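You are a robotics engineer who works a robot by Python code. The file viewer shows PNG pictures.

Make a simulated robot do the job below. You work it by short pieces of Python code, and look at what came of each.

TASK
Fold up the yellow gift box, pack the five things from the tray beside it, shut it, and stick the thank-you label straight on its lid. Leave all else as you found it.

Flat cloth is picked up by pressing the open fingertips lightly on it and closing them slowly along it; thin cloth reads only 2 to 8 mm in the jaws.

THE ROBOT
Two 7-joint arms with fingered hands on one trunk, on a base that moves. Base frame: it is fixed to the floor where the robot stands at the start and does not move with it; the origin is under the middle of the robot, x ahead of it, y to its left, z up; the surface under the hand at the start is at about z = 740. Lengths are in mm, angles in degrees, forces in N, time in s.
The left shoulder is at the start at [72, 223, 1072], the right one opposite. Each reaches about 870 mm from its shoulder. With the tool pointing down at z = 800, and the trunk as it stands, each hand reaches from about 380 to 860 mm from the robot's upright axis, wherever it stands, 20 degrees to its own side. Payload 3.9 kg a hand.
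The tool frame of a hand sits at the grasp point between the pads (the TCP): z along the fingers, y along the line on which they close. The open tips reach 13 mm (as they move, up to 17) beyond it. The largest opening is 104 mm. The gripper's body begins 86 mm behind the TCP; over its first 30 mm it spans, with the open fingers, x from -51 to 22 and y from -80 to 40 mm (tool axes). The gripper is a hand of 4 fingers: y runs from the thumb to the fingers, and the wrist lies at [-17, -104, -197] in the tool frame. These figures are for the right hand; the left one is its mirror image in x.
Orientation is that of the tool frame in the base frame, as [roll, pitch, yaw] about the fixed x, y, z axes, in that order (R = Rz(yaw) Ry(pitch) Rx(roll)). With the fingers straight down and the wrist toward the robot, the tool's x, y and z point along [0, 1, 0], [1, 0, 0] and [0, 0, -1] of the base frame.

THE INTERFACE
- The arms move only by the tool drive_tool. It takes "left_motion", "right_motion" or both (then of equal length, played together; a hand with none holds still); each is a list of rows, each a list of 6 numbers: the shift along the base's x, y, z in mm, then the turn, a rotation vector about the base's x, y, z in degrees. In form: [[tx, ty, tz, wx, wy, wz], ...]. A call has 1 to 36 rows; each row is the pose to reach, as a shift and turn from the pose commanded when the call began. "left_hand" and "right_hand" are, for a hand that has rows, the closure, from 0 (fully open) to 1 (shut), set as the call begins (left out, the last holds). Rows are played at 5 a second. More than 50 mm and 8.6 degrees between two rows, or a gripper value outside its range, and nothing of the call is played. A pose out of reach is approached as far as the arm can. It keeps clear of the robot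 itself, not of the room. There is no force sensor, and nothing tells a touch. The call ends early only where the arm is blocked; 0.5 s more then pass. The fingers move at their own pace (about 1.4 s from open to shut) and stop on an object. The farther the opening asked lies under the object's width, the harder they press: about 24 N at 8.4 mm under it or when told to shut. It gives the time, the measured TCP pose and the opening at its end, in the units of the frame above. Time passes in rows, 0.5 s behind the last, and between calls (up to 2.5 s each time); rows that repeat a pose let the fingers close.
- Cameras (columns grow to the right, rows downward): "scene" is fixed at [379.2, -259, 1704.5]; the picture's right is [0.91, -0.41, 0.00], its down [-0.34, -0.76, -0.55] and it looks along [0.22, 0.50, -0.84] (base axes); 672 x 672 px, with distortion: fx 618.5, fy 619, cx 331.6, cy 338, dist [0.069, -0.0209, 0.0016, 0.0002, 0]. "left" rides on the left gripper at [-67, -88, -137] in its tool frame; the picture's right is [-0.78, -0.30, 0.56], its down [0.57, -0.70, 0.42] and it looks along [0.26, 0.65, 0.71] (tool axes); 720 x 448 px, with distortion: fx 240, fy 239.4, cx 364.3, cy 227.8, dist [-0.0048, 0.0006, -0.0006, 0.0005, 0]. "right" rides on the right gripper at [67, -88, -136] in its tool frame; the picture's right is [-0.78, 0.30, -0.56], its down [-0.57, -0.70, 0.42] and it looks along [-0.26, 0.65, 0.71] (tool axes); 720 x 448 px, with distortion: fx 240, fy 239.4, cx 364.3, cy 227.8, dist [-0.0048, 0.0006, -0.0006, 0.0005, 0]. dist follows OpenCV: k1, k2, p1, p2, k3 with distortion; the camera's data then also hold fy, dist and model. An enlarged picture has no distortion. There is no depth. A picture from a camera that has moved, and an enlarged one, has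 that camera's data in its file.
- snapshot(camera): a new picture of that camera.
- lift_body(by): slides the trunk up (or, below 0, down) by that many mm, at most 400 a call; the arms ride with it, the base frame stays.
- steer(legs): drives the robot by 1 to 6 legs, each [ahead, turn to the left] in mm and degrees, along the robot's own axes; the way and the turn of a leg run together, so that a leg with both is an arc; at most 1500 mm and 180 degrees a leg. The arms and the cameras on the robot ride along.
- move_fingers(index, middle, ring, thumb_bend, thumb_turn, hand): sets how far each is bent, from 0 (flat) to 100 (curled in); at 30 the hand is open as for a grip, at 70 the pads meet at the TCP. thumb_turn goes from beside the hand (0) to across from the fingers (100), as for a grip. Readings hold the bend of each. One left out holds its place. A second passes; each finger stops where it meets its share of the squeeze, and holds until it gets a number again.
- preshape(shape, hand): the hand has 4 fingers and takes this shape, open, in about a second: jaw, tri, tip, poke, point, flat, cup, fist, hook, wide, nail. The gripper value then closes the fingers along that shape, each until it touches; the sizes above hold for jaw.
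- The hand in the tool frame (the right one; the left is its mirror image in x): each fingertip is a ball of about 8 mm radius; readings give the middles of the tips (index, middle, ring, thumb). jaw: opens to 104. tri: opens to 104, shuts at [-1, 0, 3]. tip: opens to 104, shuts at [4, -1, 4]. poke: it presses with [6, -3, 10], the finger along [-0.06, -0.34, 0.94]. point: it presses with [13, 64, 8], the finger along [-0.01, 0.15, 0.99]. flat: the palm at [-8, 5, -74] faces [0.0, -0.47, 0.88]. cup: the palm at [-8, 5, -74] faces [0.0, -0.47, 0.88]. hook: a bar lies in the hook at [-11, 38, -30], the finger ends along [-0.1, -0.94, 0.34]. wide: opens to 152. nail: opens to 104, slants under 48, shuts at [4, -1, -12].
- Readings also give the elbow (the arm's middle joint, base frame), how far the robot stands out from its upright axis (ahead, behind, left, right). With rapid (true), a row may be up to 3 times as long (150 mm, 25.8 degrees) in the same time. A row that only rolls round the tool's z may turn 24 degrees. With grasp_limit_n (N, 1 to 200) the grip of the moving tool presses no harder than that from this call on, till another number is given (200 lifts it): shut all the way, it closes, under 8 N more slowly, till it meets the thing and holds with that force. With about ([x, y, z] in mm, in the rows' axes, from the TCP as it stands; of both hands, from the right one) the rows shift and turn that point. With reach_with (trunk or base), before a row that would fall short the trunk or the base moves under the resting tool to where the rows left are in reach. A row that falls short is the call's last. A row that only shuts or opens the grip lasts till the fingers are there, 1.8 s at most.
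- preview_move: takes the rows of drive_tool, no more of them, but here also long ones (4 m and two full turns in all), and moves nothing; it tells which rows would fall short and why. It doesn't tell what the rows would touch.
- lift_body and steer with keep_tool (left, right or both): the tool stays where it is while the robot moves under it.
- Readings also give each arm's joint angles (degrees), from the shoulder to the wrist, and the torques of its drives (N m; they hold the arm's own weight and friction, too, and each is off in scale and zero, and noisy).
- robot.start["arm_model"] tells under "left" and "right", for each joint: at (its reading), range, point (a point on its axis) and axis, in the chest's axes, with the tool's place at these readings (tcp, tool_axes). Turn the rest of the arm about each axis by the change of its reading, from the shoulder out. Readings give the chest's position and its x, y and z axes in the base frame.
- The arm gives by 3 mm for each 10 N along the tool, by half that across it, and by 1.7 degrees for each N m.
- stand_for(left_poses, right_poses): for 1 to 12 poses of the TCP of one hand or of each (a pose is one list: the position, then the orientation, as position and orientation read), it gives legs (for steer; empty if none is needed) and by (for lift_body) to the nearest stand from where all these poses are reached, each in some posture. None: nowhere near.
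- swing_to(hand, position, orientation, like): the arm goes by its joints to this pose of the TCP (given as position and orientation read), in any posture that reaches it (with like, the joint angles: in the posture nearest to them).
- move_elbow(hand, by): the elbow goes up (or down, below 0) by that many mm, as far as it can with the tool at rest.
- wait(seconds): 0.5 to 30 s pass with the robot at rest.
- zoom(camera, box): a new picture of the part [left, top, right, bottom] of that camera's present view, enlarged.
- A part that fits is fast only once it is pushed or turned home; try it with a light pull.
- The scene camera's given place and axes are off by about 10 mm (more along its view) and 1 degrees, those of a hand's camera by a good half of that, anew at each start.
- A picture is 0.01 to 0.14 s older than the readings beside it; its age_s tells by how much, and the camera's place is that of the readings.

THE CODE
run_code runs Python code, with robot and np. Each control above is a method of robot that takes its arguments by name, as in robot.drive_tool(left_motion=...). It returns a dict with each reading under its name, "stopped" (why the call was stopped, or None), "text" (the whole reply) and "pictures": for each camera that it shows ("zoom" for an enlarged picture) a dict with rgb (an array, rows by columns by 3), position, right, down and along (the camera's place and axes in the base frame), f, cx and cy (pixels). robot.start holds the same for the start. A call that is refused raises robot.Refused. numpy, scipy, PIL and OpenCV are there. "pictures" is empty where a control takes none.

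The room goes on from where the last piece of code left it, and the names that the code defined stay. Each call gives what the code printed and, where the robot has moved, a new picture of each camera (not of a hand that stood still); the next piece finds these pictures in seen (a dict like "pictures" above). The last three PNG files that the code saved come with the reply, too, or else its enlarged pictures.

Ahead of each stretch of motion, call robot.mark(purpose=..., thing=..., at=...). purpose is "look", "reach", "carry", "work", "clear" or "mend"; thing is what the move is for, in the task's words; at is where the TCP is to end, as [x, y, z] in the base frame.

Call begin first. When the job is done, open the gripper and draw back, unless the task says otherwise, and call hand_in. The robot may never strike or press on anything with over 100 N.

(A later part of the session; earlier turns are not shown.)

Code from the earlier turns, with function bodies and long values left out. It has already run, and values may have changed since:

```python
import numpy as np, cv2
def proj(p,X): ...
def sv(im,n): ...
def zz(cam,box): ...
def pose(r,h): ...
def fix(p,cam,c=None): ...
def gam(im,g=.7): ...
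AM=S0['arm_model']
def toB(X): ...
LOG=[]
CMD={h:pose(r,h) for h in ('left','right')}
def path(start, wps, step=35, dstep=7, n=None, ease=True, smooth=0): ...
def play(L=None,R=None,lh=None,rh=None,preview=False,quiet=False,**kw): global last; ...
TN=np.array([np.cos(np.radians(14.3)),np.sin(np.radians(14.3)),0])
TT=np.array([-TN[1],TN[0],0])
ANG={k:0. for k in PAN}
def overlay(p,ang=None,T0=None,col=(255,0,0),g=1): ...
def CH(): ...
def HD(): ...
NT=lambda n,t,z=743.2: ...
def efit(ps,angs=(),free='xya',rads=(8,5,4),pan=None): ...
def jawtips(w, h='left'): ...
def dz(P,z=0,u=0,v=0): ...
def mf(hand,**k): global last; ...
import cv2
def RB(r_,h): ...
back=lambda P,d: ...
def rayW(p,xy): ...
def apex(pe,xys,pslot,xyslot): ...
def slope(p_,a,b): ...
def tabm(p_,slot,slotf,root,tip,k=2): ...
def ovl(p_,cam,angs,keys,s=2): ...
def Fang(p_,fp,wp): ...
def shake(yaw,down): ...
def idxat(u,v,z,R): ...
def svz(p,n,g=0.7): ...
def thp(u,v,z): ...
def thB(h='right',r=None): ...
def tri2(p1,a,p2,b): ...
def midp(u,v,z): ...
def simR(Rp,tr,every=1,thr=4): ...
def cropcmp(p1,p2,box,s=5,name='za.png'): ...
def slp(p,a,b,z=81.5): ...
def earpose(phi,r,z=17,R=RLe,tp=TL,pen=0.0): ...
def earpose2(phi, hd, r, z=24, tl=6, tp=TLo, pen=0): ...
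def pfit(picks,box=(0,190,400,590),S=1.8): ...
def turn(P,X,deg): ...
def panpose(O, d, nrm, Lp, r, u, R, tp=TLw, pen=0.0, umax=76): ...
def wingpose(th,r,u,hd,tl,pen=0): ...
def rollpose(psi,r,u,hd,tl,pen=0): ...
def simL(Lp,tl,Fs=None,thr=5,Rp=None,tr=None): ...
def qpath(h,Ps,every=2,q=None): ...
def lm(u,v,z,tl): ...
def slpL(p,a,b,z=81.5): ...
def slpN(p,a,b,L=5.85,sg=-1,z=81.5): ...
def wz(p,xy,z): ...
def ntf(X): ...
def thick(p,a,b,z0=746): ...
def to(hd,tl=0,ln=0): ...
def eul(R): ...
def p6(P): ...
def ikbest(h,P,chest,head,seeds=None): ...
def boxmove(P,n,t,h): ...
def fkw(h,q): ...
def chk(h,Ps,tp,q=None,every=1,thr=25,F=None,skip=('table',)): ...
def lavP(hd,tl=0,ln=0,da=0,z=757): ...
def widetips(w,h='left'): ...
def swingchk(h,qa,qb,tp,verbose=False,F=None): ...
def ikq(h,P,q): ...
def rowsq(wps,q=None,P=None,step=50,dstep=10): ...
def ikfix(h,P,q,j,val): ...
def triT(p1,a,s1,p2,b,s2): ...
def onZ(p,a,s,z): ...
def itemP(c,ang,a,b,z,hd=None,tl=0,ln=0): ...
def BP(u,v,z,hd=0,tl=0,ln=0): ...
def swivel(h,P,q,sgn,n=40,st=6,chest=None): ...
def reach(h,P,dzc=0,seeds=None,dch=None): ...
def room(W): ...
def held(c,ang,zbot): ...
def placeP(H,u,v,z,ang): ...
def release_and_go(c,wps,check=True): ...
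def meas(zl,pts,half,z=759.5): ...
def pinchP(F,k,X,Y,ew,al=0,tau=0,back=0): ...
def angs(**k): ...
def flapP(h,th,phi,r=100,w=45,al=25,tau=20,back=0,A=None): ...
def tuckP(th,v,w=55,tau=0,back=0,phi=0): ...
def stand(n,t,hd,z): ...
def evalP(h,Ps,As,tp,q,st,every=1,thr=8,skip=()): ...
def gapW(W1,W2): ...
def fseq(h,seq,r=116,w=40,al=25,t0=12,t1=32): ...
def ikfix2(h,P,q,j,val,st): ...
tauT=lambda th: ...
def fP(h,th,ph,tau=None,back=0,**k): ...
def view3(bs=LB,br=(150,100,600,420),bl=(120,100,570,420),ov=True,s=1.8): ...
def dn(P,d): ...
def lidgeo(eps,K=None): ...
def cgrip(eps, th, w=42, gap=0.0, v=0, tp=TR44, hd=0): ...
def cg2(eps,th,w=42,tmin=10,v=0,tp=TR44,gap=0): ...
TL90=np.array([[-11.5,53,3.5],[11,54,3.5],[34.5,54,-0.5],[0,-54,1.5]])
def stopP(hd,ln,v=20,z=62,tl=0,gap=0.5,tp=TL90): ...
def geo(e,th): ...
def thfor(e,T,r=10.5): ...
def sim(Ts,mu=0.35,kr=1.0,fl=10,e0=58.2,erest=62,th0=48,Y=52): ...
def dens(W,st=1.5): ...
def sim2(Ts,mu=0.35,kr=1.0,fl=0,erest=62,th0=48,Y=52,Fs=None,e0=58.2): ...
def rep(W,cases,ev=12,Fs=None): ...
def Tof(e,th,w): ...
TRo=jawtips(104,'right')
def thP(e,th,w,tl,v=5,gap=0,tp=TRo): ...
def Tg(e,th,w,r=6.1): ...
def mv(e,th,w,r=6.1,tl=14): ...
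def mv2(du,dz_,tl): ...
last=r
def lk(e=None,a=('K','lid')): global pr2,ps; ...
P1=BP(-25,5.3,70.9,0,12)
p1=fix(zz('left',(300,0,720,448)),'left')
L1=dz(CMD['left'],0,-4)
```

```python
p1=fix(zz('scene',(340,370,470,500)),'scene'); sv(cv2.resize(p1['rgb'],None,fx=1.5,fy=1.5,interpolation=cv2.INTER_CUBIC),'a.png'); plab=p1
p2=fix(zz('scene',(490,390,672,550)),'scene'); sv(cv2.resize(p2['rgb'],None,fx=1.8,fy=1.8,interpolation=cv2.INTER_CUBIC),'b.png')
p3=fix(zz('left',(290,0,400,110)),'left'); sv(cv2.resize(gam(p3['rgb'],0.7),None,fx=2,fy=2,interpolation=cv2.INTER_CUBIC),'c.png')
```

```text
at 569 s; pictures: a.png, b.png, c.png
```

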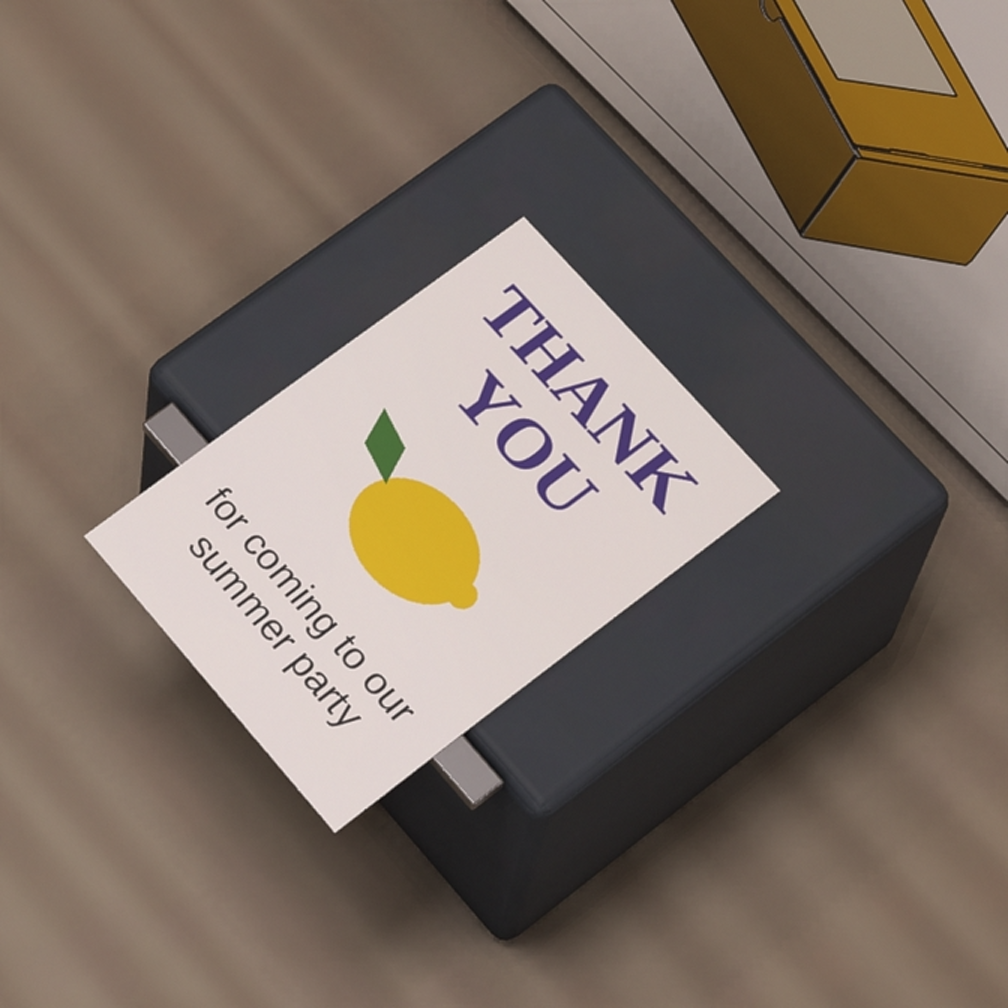

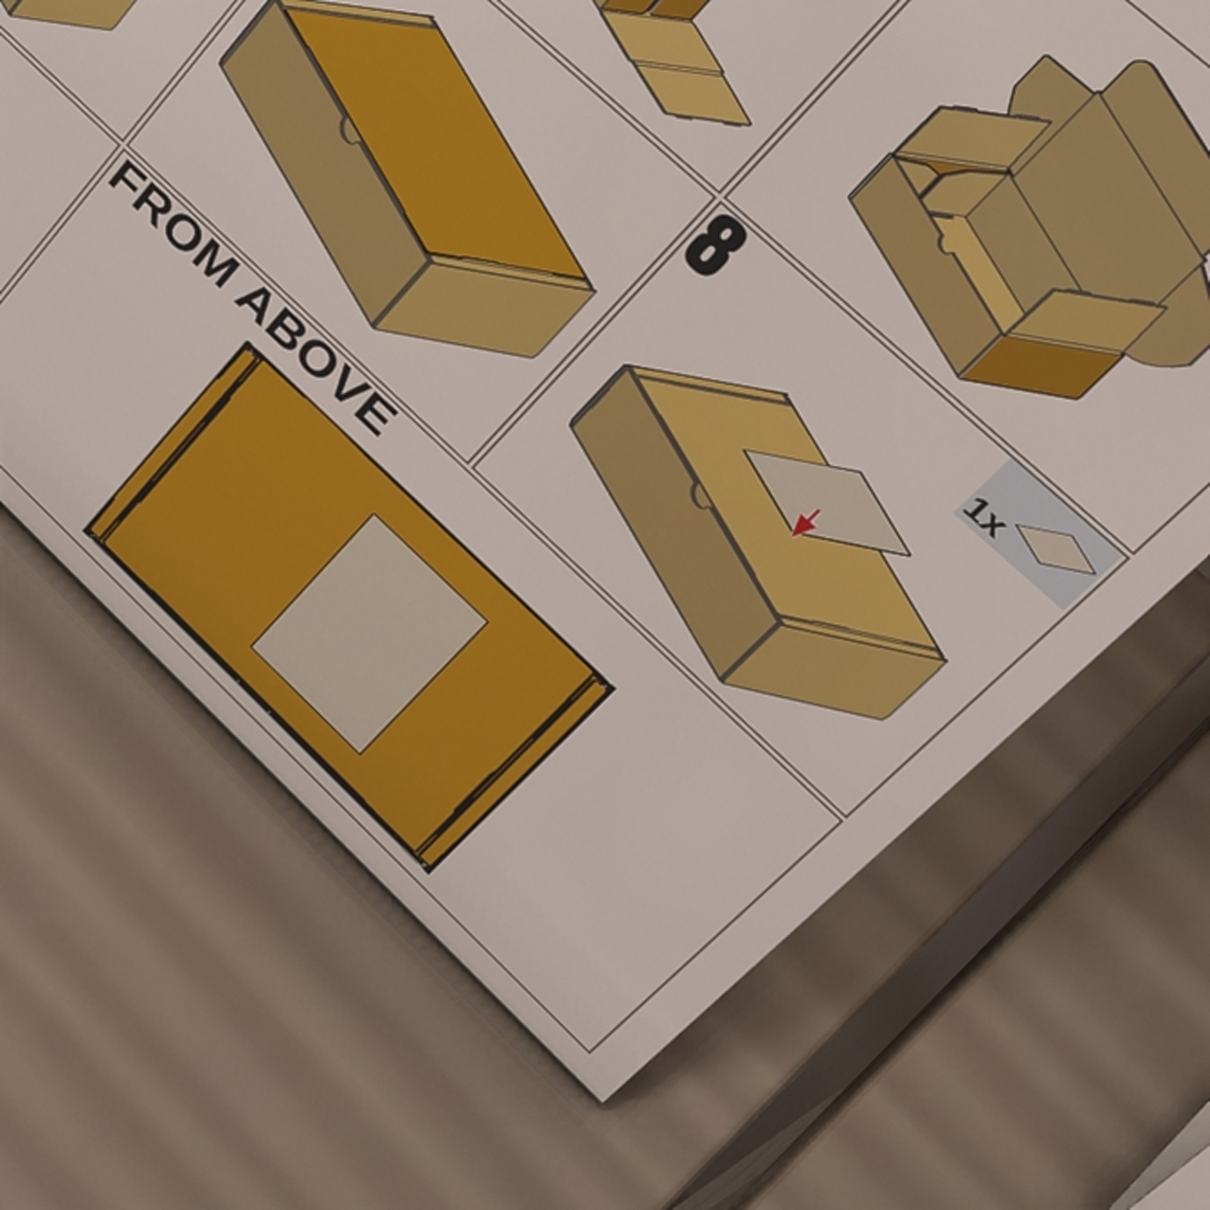

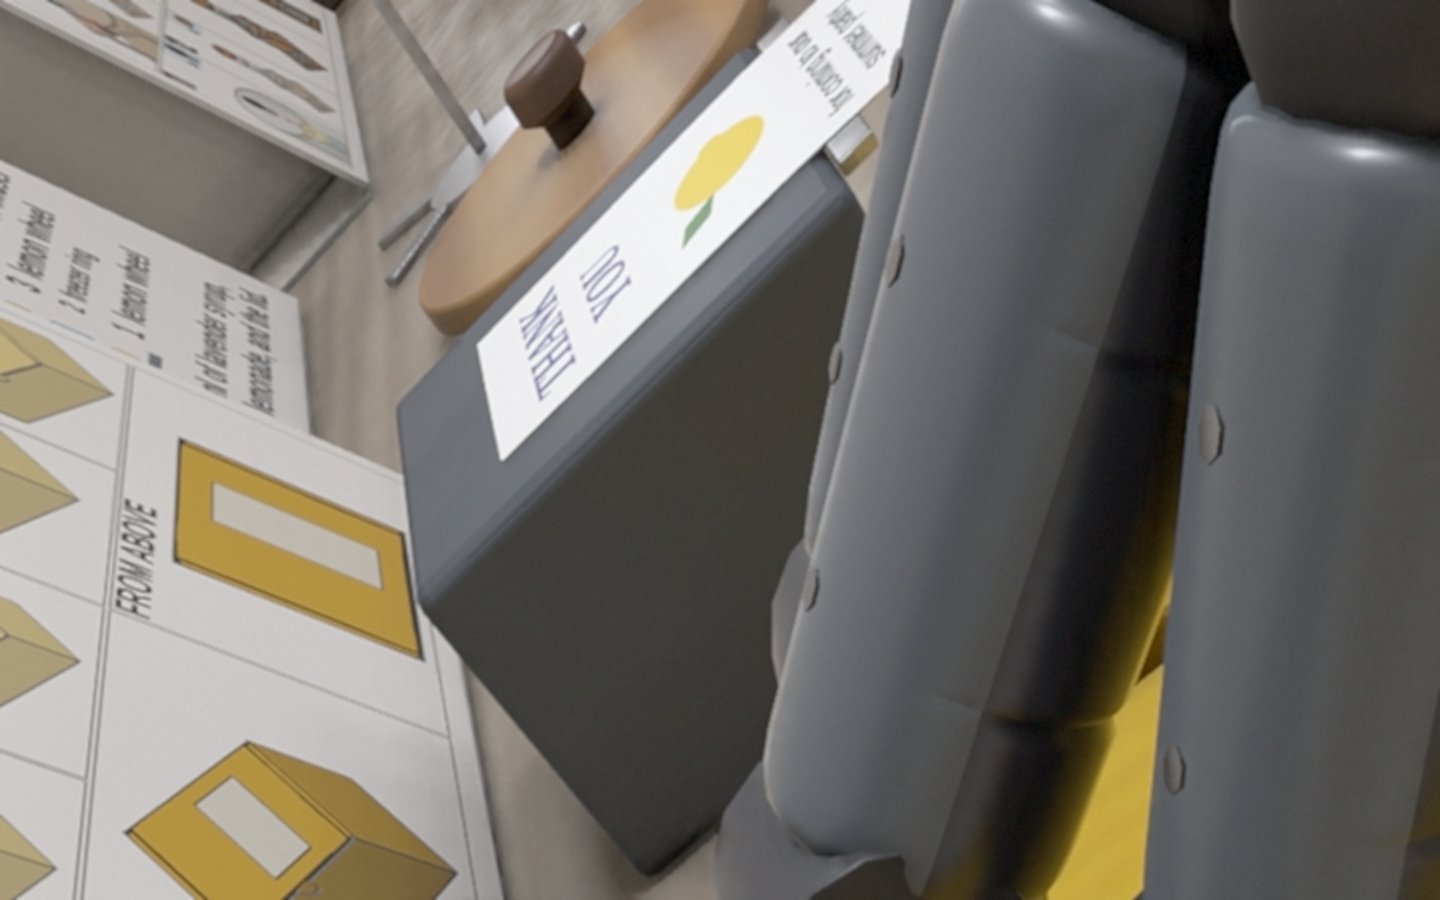

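```python
src=np.array([(248,342),(614,688),(428,872),(84,531)],np.float32); dst=np.array([(80.5,121),(80.5,-121),(-80.5,-121),(-80.5,121)],np.float32)
Hm=cv2.getPerspectiveTransform(src,dst); L4=cv2.perspectiveTransform(np.array([[(374,513),(487,622),(360,754),(251,647)]],np.float32),Hm)[0]; print(L4.round(1),L4.mean(0))
def ray_(p,px,s):
    x=(px[0]+0.5)/s-0.5; y=(px[1]+0.5)/s-0.5
    d=np.array(p['along'])+np.array(p['right'])*(x-p['cx'])/p['f']+np.array(p['down'])*(y-p['cy'])/p['f']; return np.array(p['position'],float),d/np.linalg.norm(d)
def tri2(*rs):
    A=sum(np.eye(3)-np.outer(d,d) for o,d in rs); b=sum((np.eye(3)-np.outer(d,d))@o for o,d in rs); X=np.linalg.solve(A,b)
    return X,[round(float(np.linalg.norm(np.cross(X-o,d))),1) for o,d in rs]
for nm,a,b in (('A',(524,217),(502,459)),('B',(780,490),(477,344))):
    X,e=tri2(ray_(plab,a,1.5),ray_(p3,b,2)); print(nm,np.round([X@TN,X@TT,X[2]],1),e)
for z in (816,):
    C4=np.array([onZ(plab,px,1.5,z)[:2] for px in ((524,217),(780,490),(334,832),(84,537))]); print(C4.round(1),[round(float(np.linalg.norm(C4[i]-C4[(i+1)%4])),1) for i in range(4)])
    print('bar',[np.round(onZ(plab,px,1.5,z),1) for px in ((145,425),(473,805),(173,404),(502,781))])
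    print('body',[np.round(onZ(plab,px,1.5,z),1) for px in ((152,370),(545,815),(948,500),(552,84))])
```

```text
[[ 57.5  18. ]
 [ 56.8 -57.3]
 [-57.3 -57.7]
 [-57.5  17.7]] [ -0.13 -19.83]
A [696.2 -64.3 819.8] [1.3, 1.3]
B [ 694.7 -140.1  820.1] [1.7, 1.7]
[[ 696.4  -63.3]
 [ 694.6 -139.3]
 [ 579.9 -136.9]
 [ 581.7  -61.2]] [76.0, 114.7, 75.7, 114.7]
bar [array([606.4, -50.3]), array([ 603.9, -149.4]), array([613.7, -50.3]), array([ 611.4, -149.3])]
body [array([615.3, -42. ]), array([ 613.2, -159.4]), array([ 718.8, -161.6]), array([721.9, -44.2])]
at 569 s; pictures: none, as the robot has not moved
```

```python
robot.mark(purpose='clear',thing='gift box',at=dz(CMD['right'],55,-22)[0].round().tolist())
r=robot.move_fingers(thumb_bend=3,hand='right'); last=r; LOG.append(r)
L0=CMD['left']; R0=CMD['right']
Lp=path(L0,[dz(L0,0,12),dz(L0,25,24),dz(L0,60,24)],n=7,smooth=1)
Rp=path(R0,[dz(R0,4,-5),dz(R0,55,-22)],n=7)
r=play(L=Lp,R=Rp)
ANG.update(K=88,lid=92); lk(0)
```

```text
t=572.2 stopped=None base=[-6.9, 227.2, 14.3] chest=[-5.3, 225.7, 1225.7]
 left B[118.23  34.98 123.6 ] w=89.1 bend=[36.0, 36.0, 36.0, 37.0, 98.0] q=[63, 29, -52, 47, 99, -68, -67] elbow=[264.9, 592.8, 1135.8]
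 right B[-42.31   6.02 126.1 ] w=114.8 bend=[34.0, 29.0, 30.0, 8.0, 97.0] q=[36, 16, -70, 98, -9, -83, 81] elbow=[311.2, 40.8, 1005.3]
   left err [2.97 1.02 1.6 ] [ 0.31 -0.07  0.07] tips [[110.8, -18.1, 119.7], [133.8, -15.7, 118.8], [156.6, -14.6, 123.5], [113.2, 89.0, 121.6]]
   right err [1.43 0.3  0.2 ] [-0.1   0.1   0.25] tips [[11.4, 17.9, 133.9], [19.7, -5.2, 134.2], [15.7, -30.2, 139.2], [-116.4, 6.7, 116.9]]
n,t [617.3 295.5] head 0.7 zrp [0. 0. 0.] {'K': 87.9, 'lid': 83.1} med res 0.64 {'base': 42, 'F': 47, 'K': 34, 'lid': 28, 'tuck': 28, 'eLF': 1, 'eRB': 3, 'dL': 1, 'sL': 16, 'pL': 13, 'sR': 27, 'eRF': 6, 'dR': 2, 'pR': 3, 'iR': 1}
eps 9.03911743549881
at 572 s; pictures: scene, right, left, a.png, b.png
```

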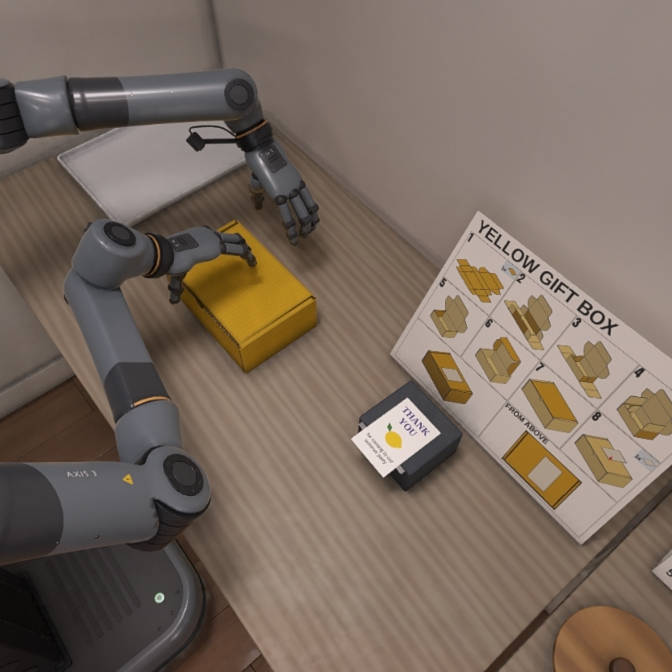

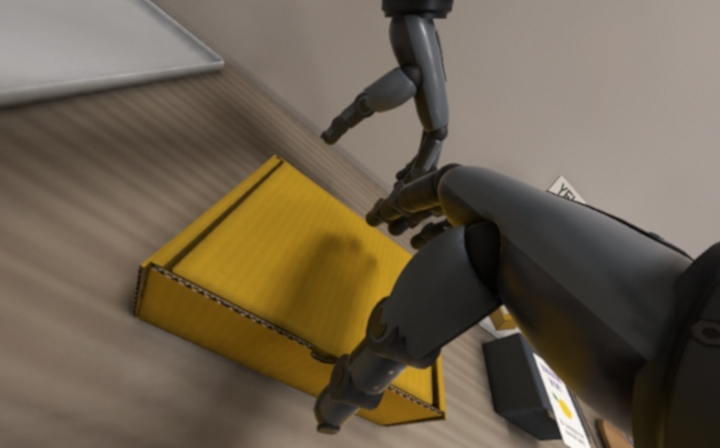

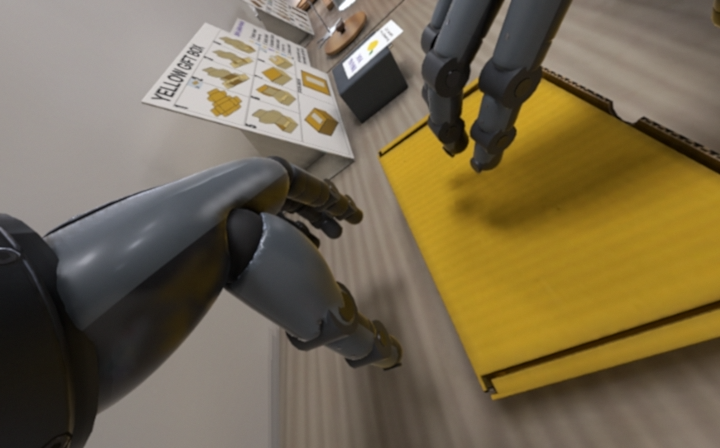

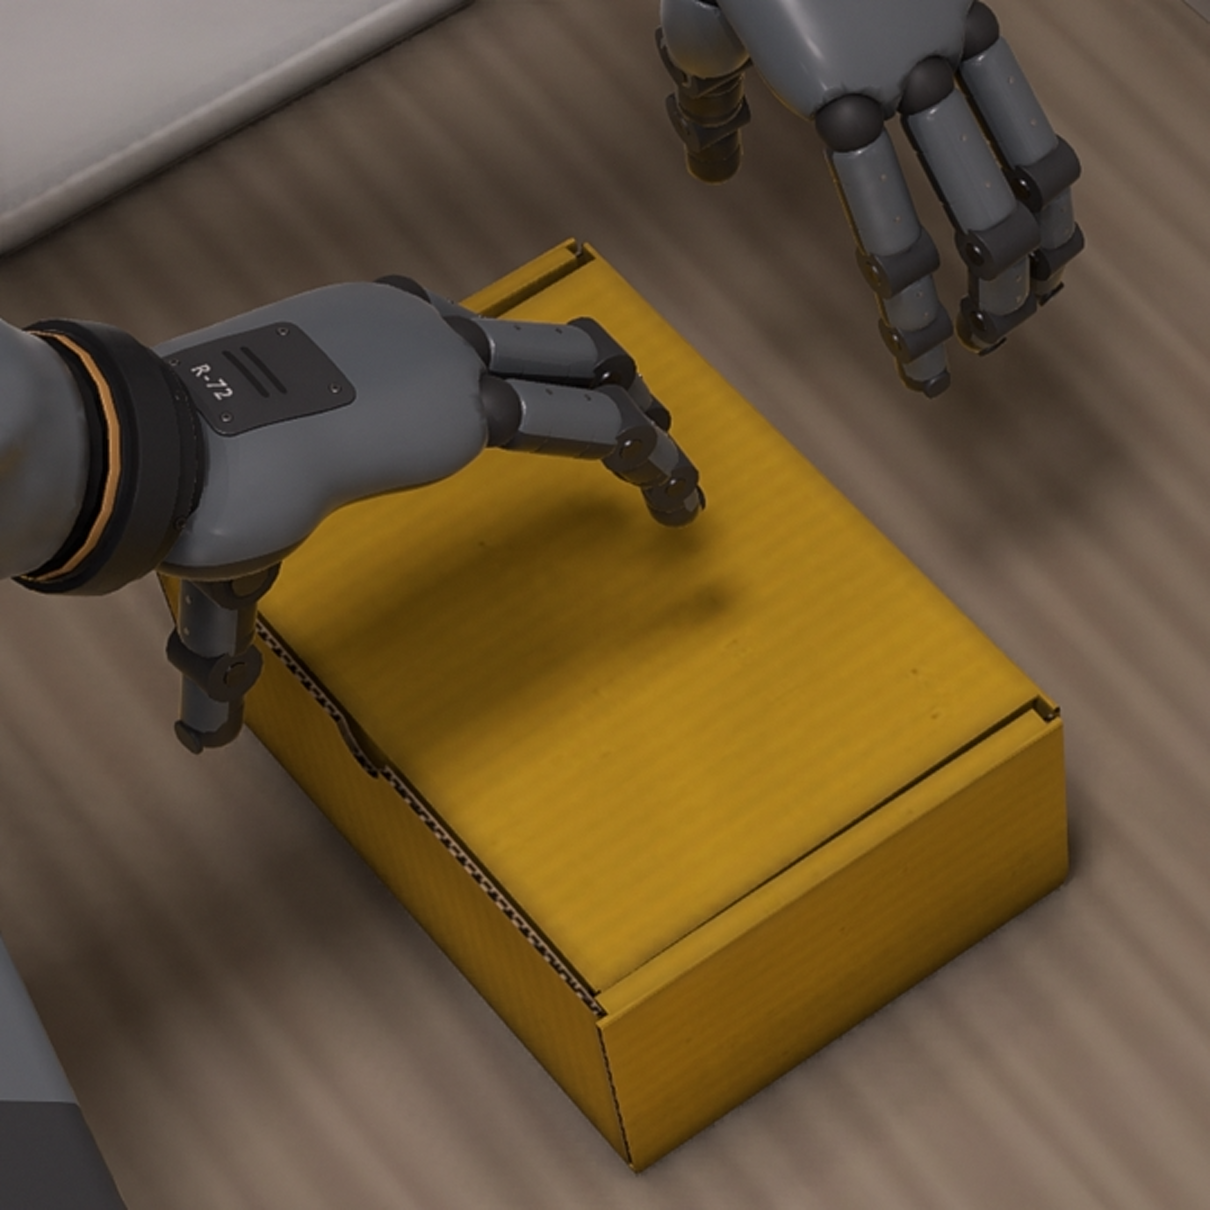

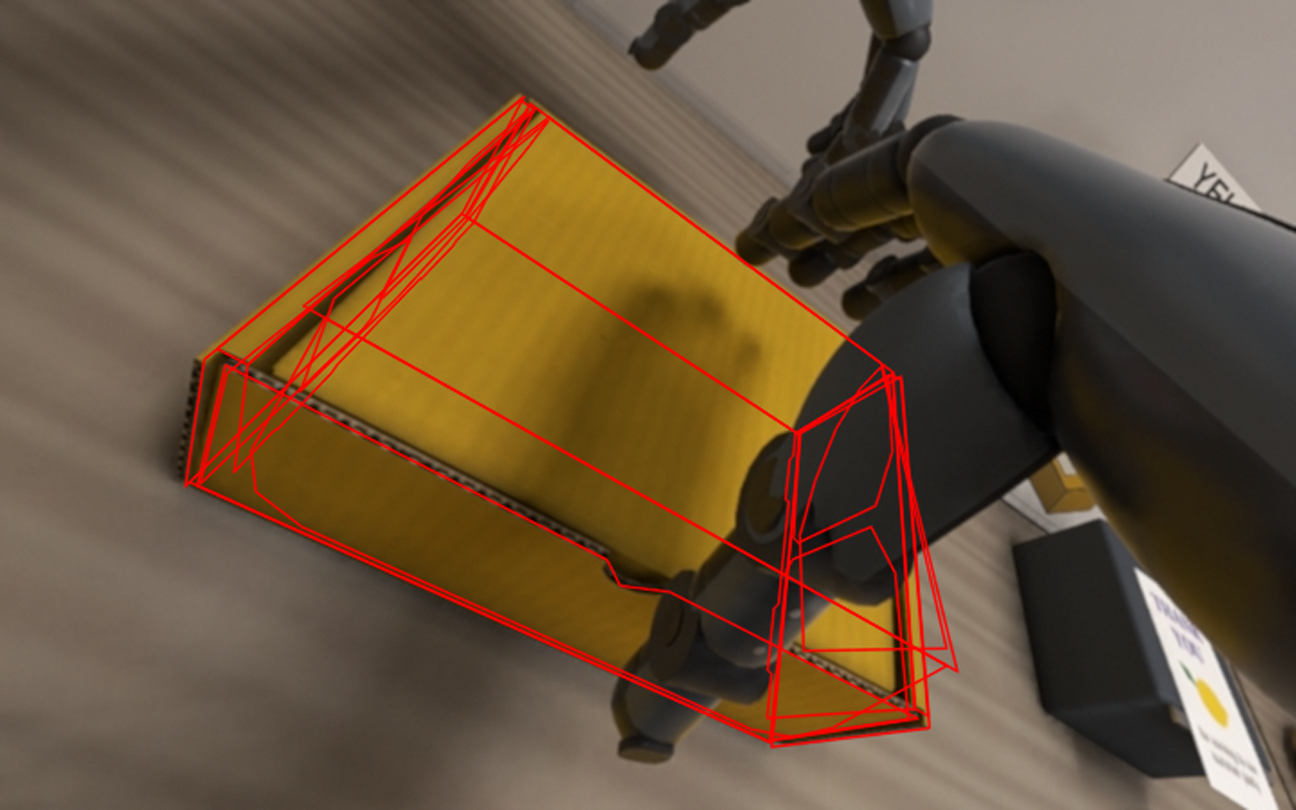

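```python
ANG.update(K=89,lid=92.8,tuck=88)
def LP(n,t,z,tl,hd=-1.2,ln=0): return (NT(n,t,z),to(hd,tl,ln))
T30=jawtips(32,'right'); T0=jawtips(1,'right')
print(np.round(ntf(CMD['right'][0])), AM['right']['range'])
for tl in (50,58,65):
    print('tilt',tl)
    W=[LP(540,150,880,25),LP(520,0,865,45),LP(535,-99,835,tl),LP(592,-99,819,tl)]
    Ps=path(CMD['right'],W,n=20,smooth=1)
    q=chk('right',Ps,T30,every=4,thr=15)
    Q=[LP(575,-99,870,tl),LP(560,100,900,tl),BP(-45,-20,135,0,tl),BP(-45,-20,110,0,tl)]
    q=chk('right',path(Ps[-1],Q,n=20),T0,q=q,every=5,thr=30)
```

```text
[574. 300.] [[-66.0, 170.0], [-23.0, 147.0], [-147.0, 147.0], [2.0, 144.0], [-164.0, 164.0], [-115.0, 115.0], [-172.0, 172.0]]
tilt 50
0 [35, 18, -70, 101, -11, -83, 82] e0 wallL 536(cam) wallB 352(midP) low 109(thT) []
4 [26, 36, -71, 116, -22, -79, 86] e0 wallL 628(cam) wallB 377(midM) low 113(thT) []
8 [16, 56, -70, 122, -41, -68, 101] e0 wallL 727(cam) wallB 399(midM) low 107(thT) []
12 [9, 71, -69, 114, -66, -63, 129] e0 wallL 827(cam) wallB 414(midT) low 91(thT) []
16 [9, 75, -69, 100, -76, -61, 150] e0 wallL 913(cam) wallB 393(midT) low 63(thT) []
19 [15, 70, -69, 90, -77, -56, 153] e0 wallL 921(cam) wallB 346(midT) low 47(thT) []
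0 [14, 71, -68, 93, -76, -56, 152] e0 wallL 921(cam) wallB 360(midM) low 64(j6) []
5 [13, 71, -68, 109, -67, -61, 134] e0 wallL 847(cam) wallB 379(midM) low 100(j6) []
10 [17, 53, -71, 112, -62, -69, 113] e0 wallL 724(cam) wallB 389(midM) low 104(j6) []
15 [22, 30, -75, 98, -62, -74, 105] e0 wallL 605(cam) wallB 380(midM) low 86(j6) []
19 [25, 20, -78, 85, -63, -74, 108] e0 wallL 553(cam) wallB 376(midM) low 56(j6) [('lid/thT', 14.0), ('F/thM', 14.4), ('F/thT', 15.4), ('lid/thM', 16.0)]
tilt 58
0 [35, 18, -70, 101, -11, -83, 82] e0 wallL 536(cam) wallB 352(midP) low 109(thT) []
4 [26, 36, -71, 116, -22, -79, 86] e0 wallL 628(cam) wallB 377(midM) low 113(thT) []
8 [16, 56, -70, 122, -41, -68, 101] e0 wallL 727(cam) wallB 399(midM) low 107(thT) []
12 [9, 71, -69, 114, -66, -63, 130] e0 wallL 827(cam) wallB 414(midT) low 91(thT) []
16 [10, 71, -70, 94, -83, -68, 154] e0 wallL 913(cam) wallB 395(midT) low 42(j6) []
19 [15, 65, -70, 84, -83, -63, 158] e0 wallL 921(cam) wallB 348(midT) low 31(j6) []
0 [14, 67, -70, 86, -83, -64, 157] e0 wallL 921(cam) wallB 362(idxT) low 39(j6) []
5 [13, 68, -68, 103, -76, -66, 140] e0 wallL 847(cam) wallB 382(idxT) low 74(j6) []
10 [15, 51, -71, 106, -73, -71, 119] e0 wallL 724(cam) wallB 391(idxT) low 77(j6) []
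15 [21, 29, -74, 92, -73, -74, 112] e0 wallL 605(cam) wallB 383(midT) low 58(j6) []
19 [23, 18, -77, 78, -74, -75, 115] e0 wallL 553(cam) wallB 379(midT) low 28(j6) [('F/thM', 11.2), ('lid/thM', 12.6), ('F/thT', 12.8), ('lid/thT', 13.5)]
tilt 65
0 [35, 18, -70, 101, -11, -83, 82] e0 wallL 536(cam) wallB 352(midP) low 109(thT) []
4 [26, 36, -71, 116, -22, -79, 86] e0 wallL 628(cam) wallB 377(midM) low 113(thT) []
8 [16, 56, -70, 122, -41, -68, 101] e0 wallL 727(cam) wallB 399(midM) low 107(thT) []
12 [9, 71, -69, 114, -67, -63, 130] e0 wallL 827(cam) wallB 414(midT) low 91(thT) []
16 [10, 66, -71, 88, -88, -75, 157] e0 wallL 913(cam) wallB 398(idxT) low 19(j6) []
19 [15, 61, -71, 77, -88, -71, 161] e0 wallL 921(cam) wallB 350(idxT) low 8(j6) []
0 [15, 63, -70, 80, -87, -70, 160] e0 wallL 921(cam) wallB 363(idxT) low 16(j6) []
5 [13, 64, -69, 98, -83, -72, 144] e0 wallL 847(cam) wallB 382(idxT) low 52(j6) []
10 [15, 48, -71, 101, -81, -74, 125] e0 wallL 724(cam) wallB 392(idxT) low 54(j6) []
15 [20, 27, -74, 87, -82, -75, 118] e0 wallL 605(cam) wallB 383(midT) low 35(j6) []
19 [22, 16, -76, 72, -83, -77, 121] e0 wallL 553(cam) wallB 379(midT) low 5(j6) [('F/thM', 7.8), ('lid/thM', 9.8), ('lid/thT', 10.8), ('F/thT', 11.0)]
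at 572 s; pictures: none, as the robot has not moved
```

```python
PRE=LP(540,-99,823,55)
W=[LP(540,170,885,24),LP(520,10,868,44),LP(522,-85,832,54),PRE]
Rp=path(CMD['right'],W,n=17,smooth=1.2)
LH=BP(48,95,135,-84)
Lp=[CMD['left']]*6+path(CMD['left'],[dz(CMD['left'],12,-25,20),LH],n=9,smooth=1)
play(L=Lp,R=Rp,preview=True)
q=chk('left',Lp[6:],TL90,every=4)
```

```text
every row is in reach
left fingertips at the last pose, as now bent (base frame): [[556.0, 490.0, 874.0], [578.0, 498.0, 874.0], [600.0, 505.0, 878.0], [530.0, 593.0, 875.0]]
right fingertips at the last pose, as now bent (base frame): [[580.0, 58.0, 865.0], [589.0, 36.0, 872.0], [590.0, 12.0, 873.0], [502.0, 27.0, 766.0]]
0 [61, 32, -52, 52, 99, -67, -65] e0 wallL 345(elbow) wallB 186(palm) low 115(idxT) []
4 [55, 43, -51, 70, 99, -66, -59] e0 wallL 285(elbow) wallB 221(palm) low 124(idxT) []
8 [49, 51, -50, 81, 100, -65, -57] e0 wallL 248(elbow) wallB 250(palm) low 126(idxT) []
at 572 s; pictures: scene
```

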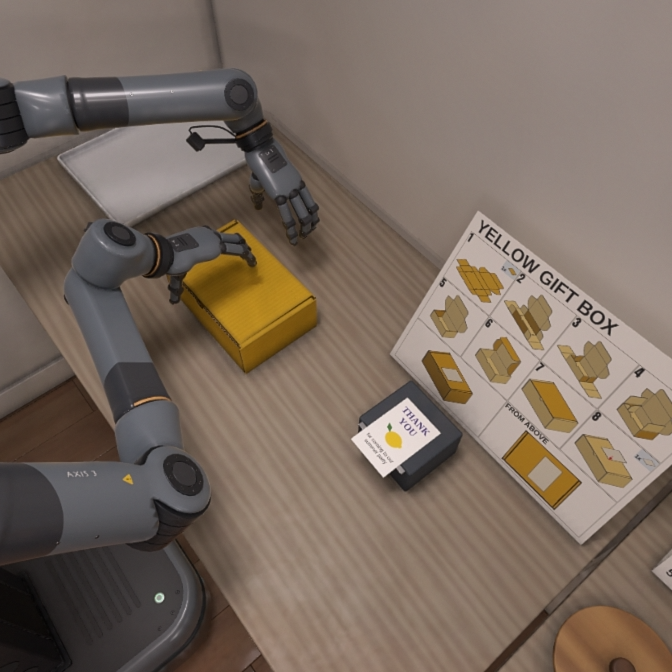

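```python
robot.mark(purpose='reach',thing='thank-you label',at=PRE[0].round().tolist())
r=robot.preshape(shape='tri',hand='right'); last=r; LOG.append(r)
r=play(L=Lp,R=Rp,rh=0.67)
print(r['right_fingertips'], np.round(ntf(np.array(r['right_position'])),1), r['right_position'])
pr3=fix(zz('right',(230,80,530,300)),'right'); sv(cv2.resize(gam(pr3['rgb'],0.8),None,fx=1.8,fy=1.8,interpolation=cv2.INTER_CUBIC),'b.png')
plab=fix(zz('scene',(300,370,470,540)),'scene'); sv(cv2.resize(plab['rgb'],None,fx=1.5,fy=1.5,interpolation=cv2.INTER_CUBIC),'a.png')
```

```text
t=577.0 stopped=None base=[-7.0, 227.2, 14.3] chest=[-6.5, 225.0, 1227.0]
 left B[ 48.75  94.67 135.1 ] w=89.1 bend=[36.0, 36.0, 36.0, 37.0, 98.0] q=[50, 51, -51, 80, 100, -65, -58] elbow=[184.5, 684.6, 1133.6]
 right B[ -81.06 -392.43   80.5 ] w=35.6 bend=[57.0, 57.0, 95.0, 56.0, 100.0] q=[8, 71, -69, 94, -82, -65, 155] elbow=[219.9, -219.5, 1109.3]
   left err [ 0.75 -0.33  0.1 ] [-0.01  0.1  -0.37] tips [[41.8, 41.5, 131.5], [64.8, 44.1, 130.6], [87.6, 45.4, 135.1], [43.2, 148.6, 132.8]]
   right err [0.81 1.18 0.7 ] [0.1 0.1 0.1] tips [[-63.0, -383.5, 99.3], [-63.5, -404.1, 98.1], [-130.3, -420.9, 106.0], [-93.8, -392.0, 57.7]]
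[[9.5, 25.6, 3.7], [-11.1, 24.7, 4.5], [-29.9, -6.9, -54.3], [0.0, -26.0, 2.7]] [540.8 -97.8] [548.2, 38.8, 823.7]
at 577 s; pictures: scene, right, left, b.png, a.png
```

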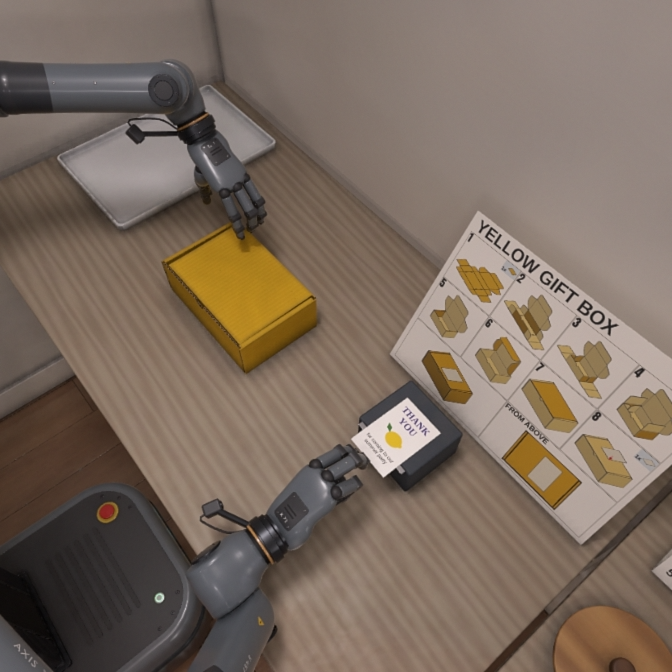

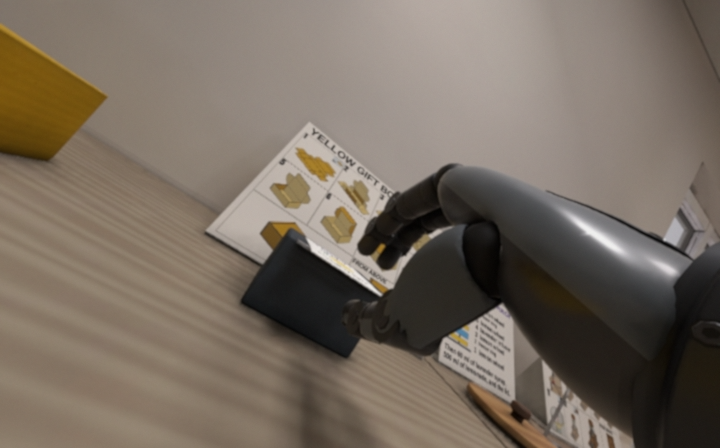

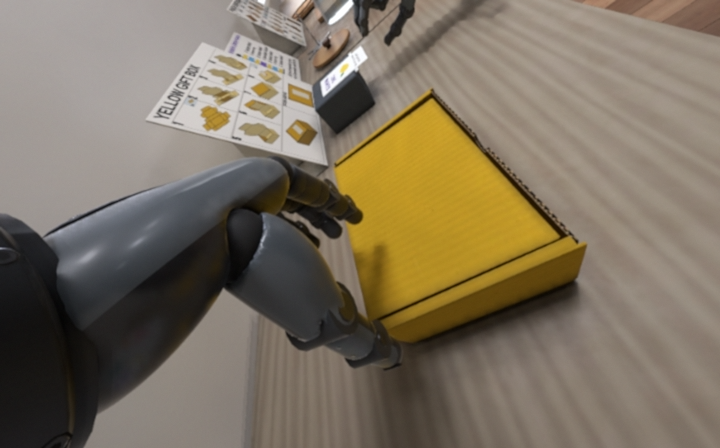

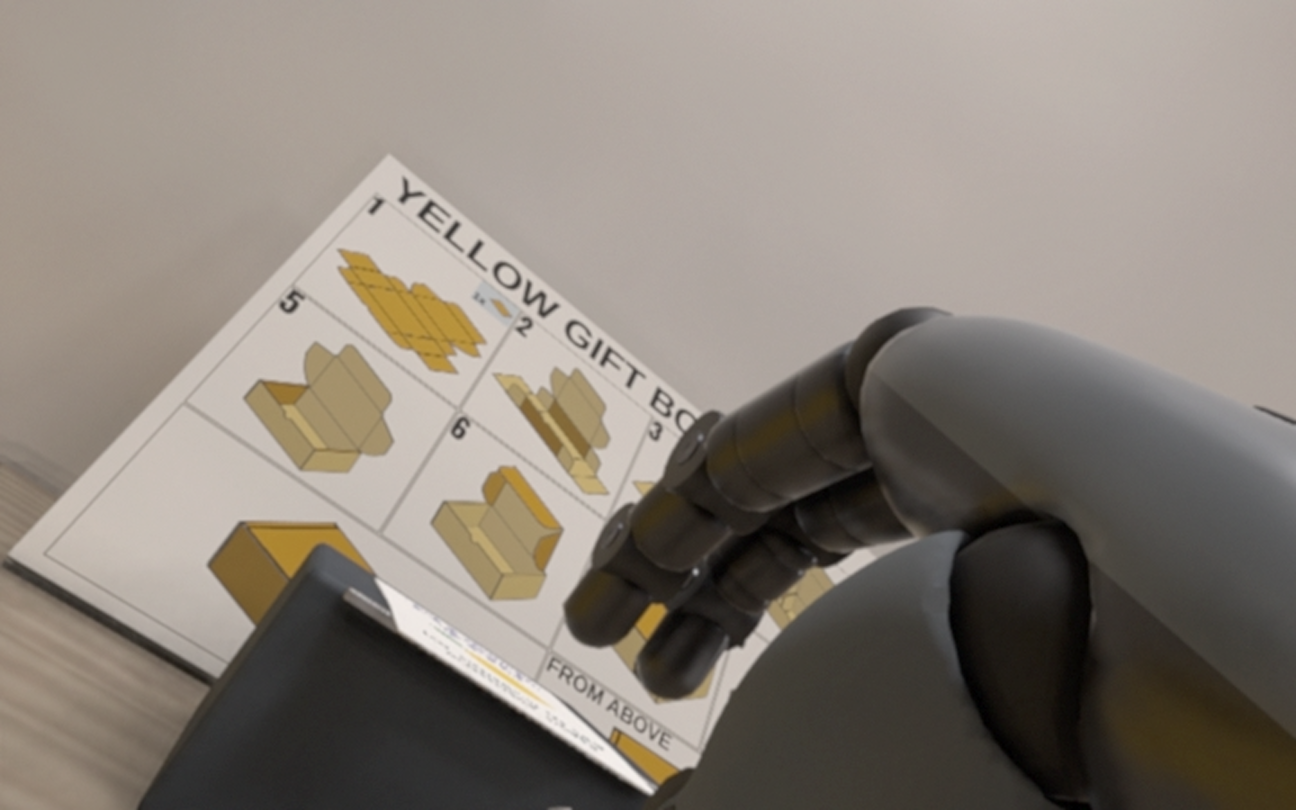

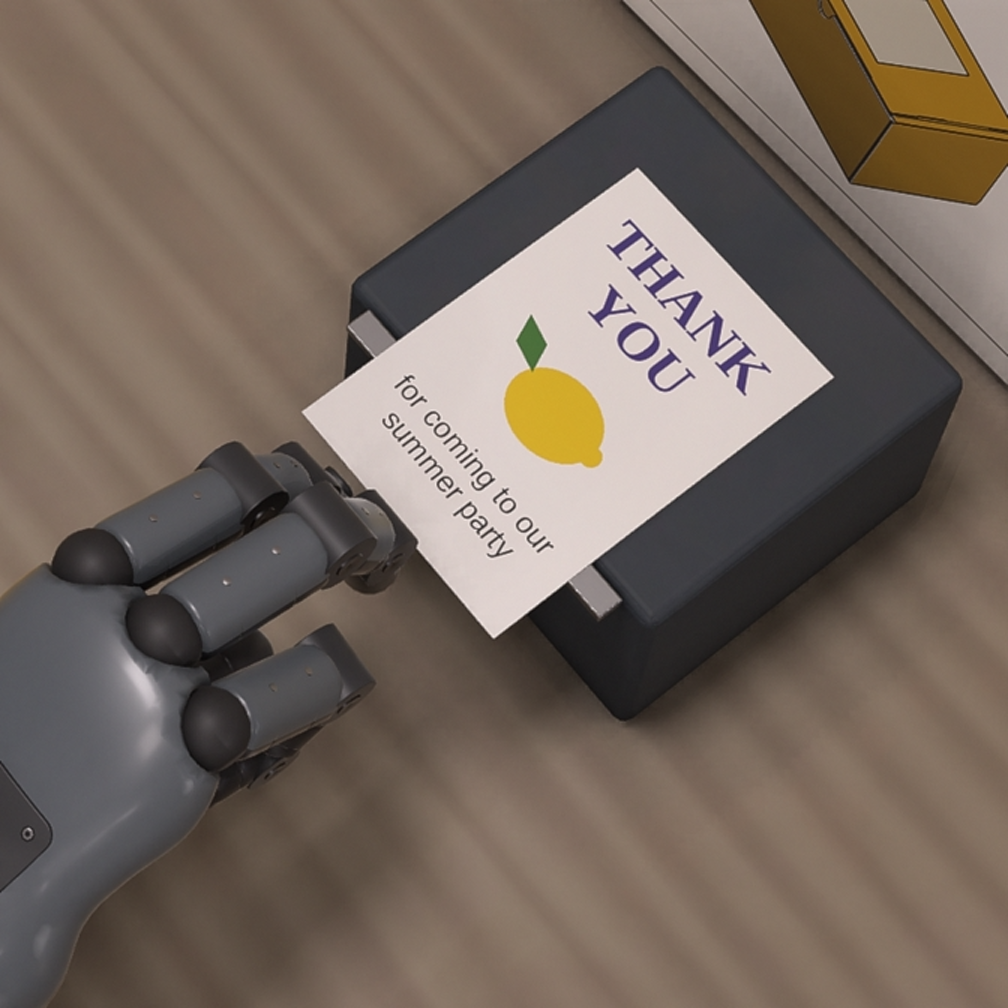

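```python
pr4=fix(zz('right',(280,210,400,320)),'right'); sv(cv2.resize(gam(pr4['rgb'],0.8),None,fx=2.4,fy=2.4,interpolation=cv2.INTER_CUBIC),'b.png')
print('cam z',pr3['position'][2])
for nm,a,b in (('A',(637,168),(375,577)),('D',(302,411),(395,630)),('B',(833,377),(557,697))):
    X,e=tri2(ray_(plab,a,1.5),ray_(pr3,b,1.8)); print(nm,np.round([X@TN,X@TT,X[2]],1),e)
pR,RR=pose(last,'right')
im=cv2.resize(gam(pr3['rgb'],0.8),None,fx=1.8,fy=1.8,interpolation=cv2.INTER_CUBIC)
for t_ in last['right_fingertips']:
    uv=proj(pr3,pR+RR@np.array(t_))[0]*1.8; cv2.circle(im,(int(uv[0]),int(uv[1])),4,(255,0,0),-1)
sv(im,'c.png')
ps=fix(zz('scene',(140,190,340,390)),'scene')
efit([ps],angs=(),rads=(6,4,3),pan=['base','F','K','sL','sR','pL','pR'])
sv(cv2.resize(overlay(ps),None,fx=1.8,fy=1.8,interpolation=cv2.INTER_CUBIC),'a.png')
```

```text
cam z 833.0449218645941
A [695.3 -64.  817.8] [0.3, 0.3]
D [581.9 -61.1 816.3] [0.2, 0.2]
B [ 692.6 -141.1  818.7] [1.4, 1.4]
n,t [617.  294.7] head 1.2 zrp [0. 0. 0.] {} med res 0.30 {'base': 28, 'F': 22, 'K': 19, 'sL': 16, 'sR': 16, 'pL': 11}
at 577 s; pictures: b.png, c.png, a.png
```

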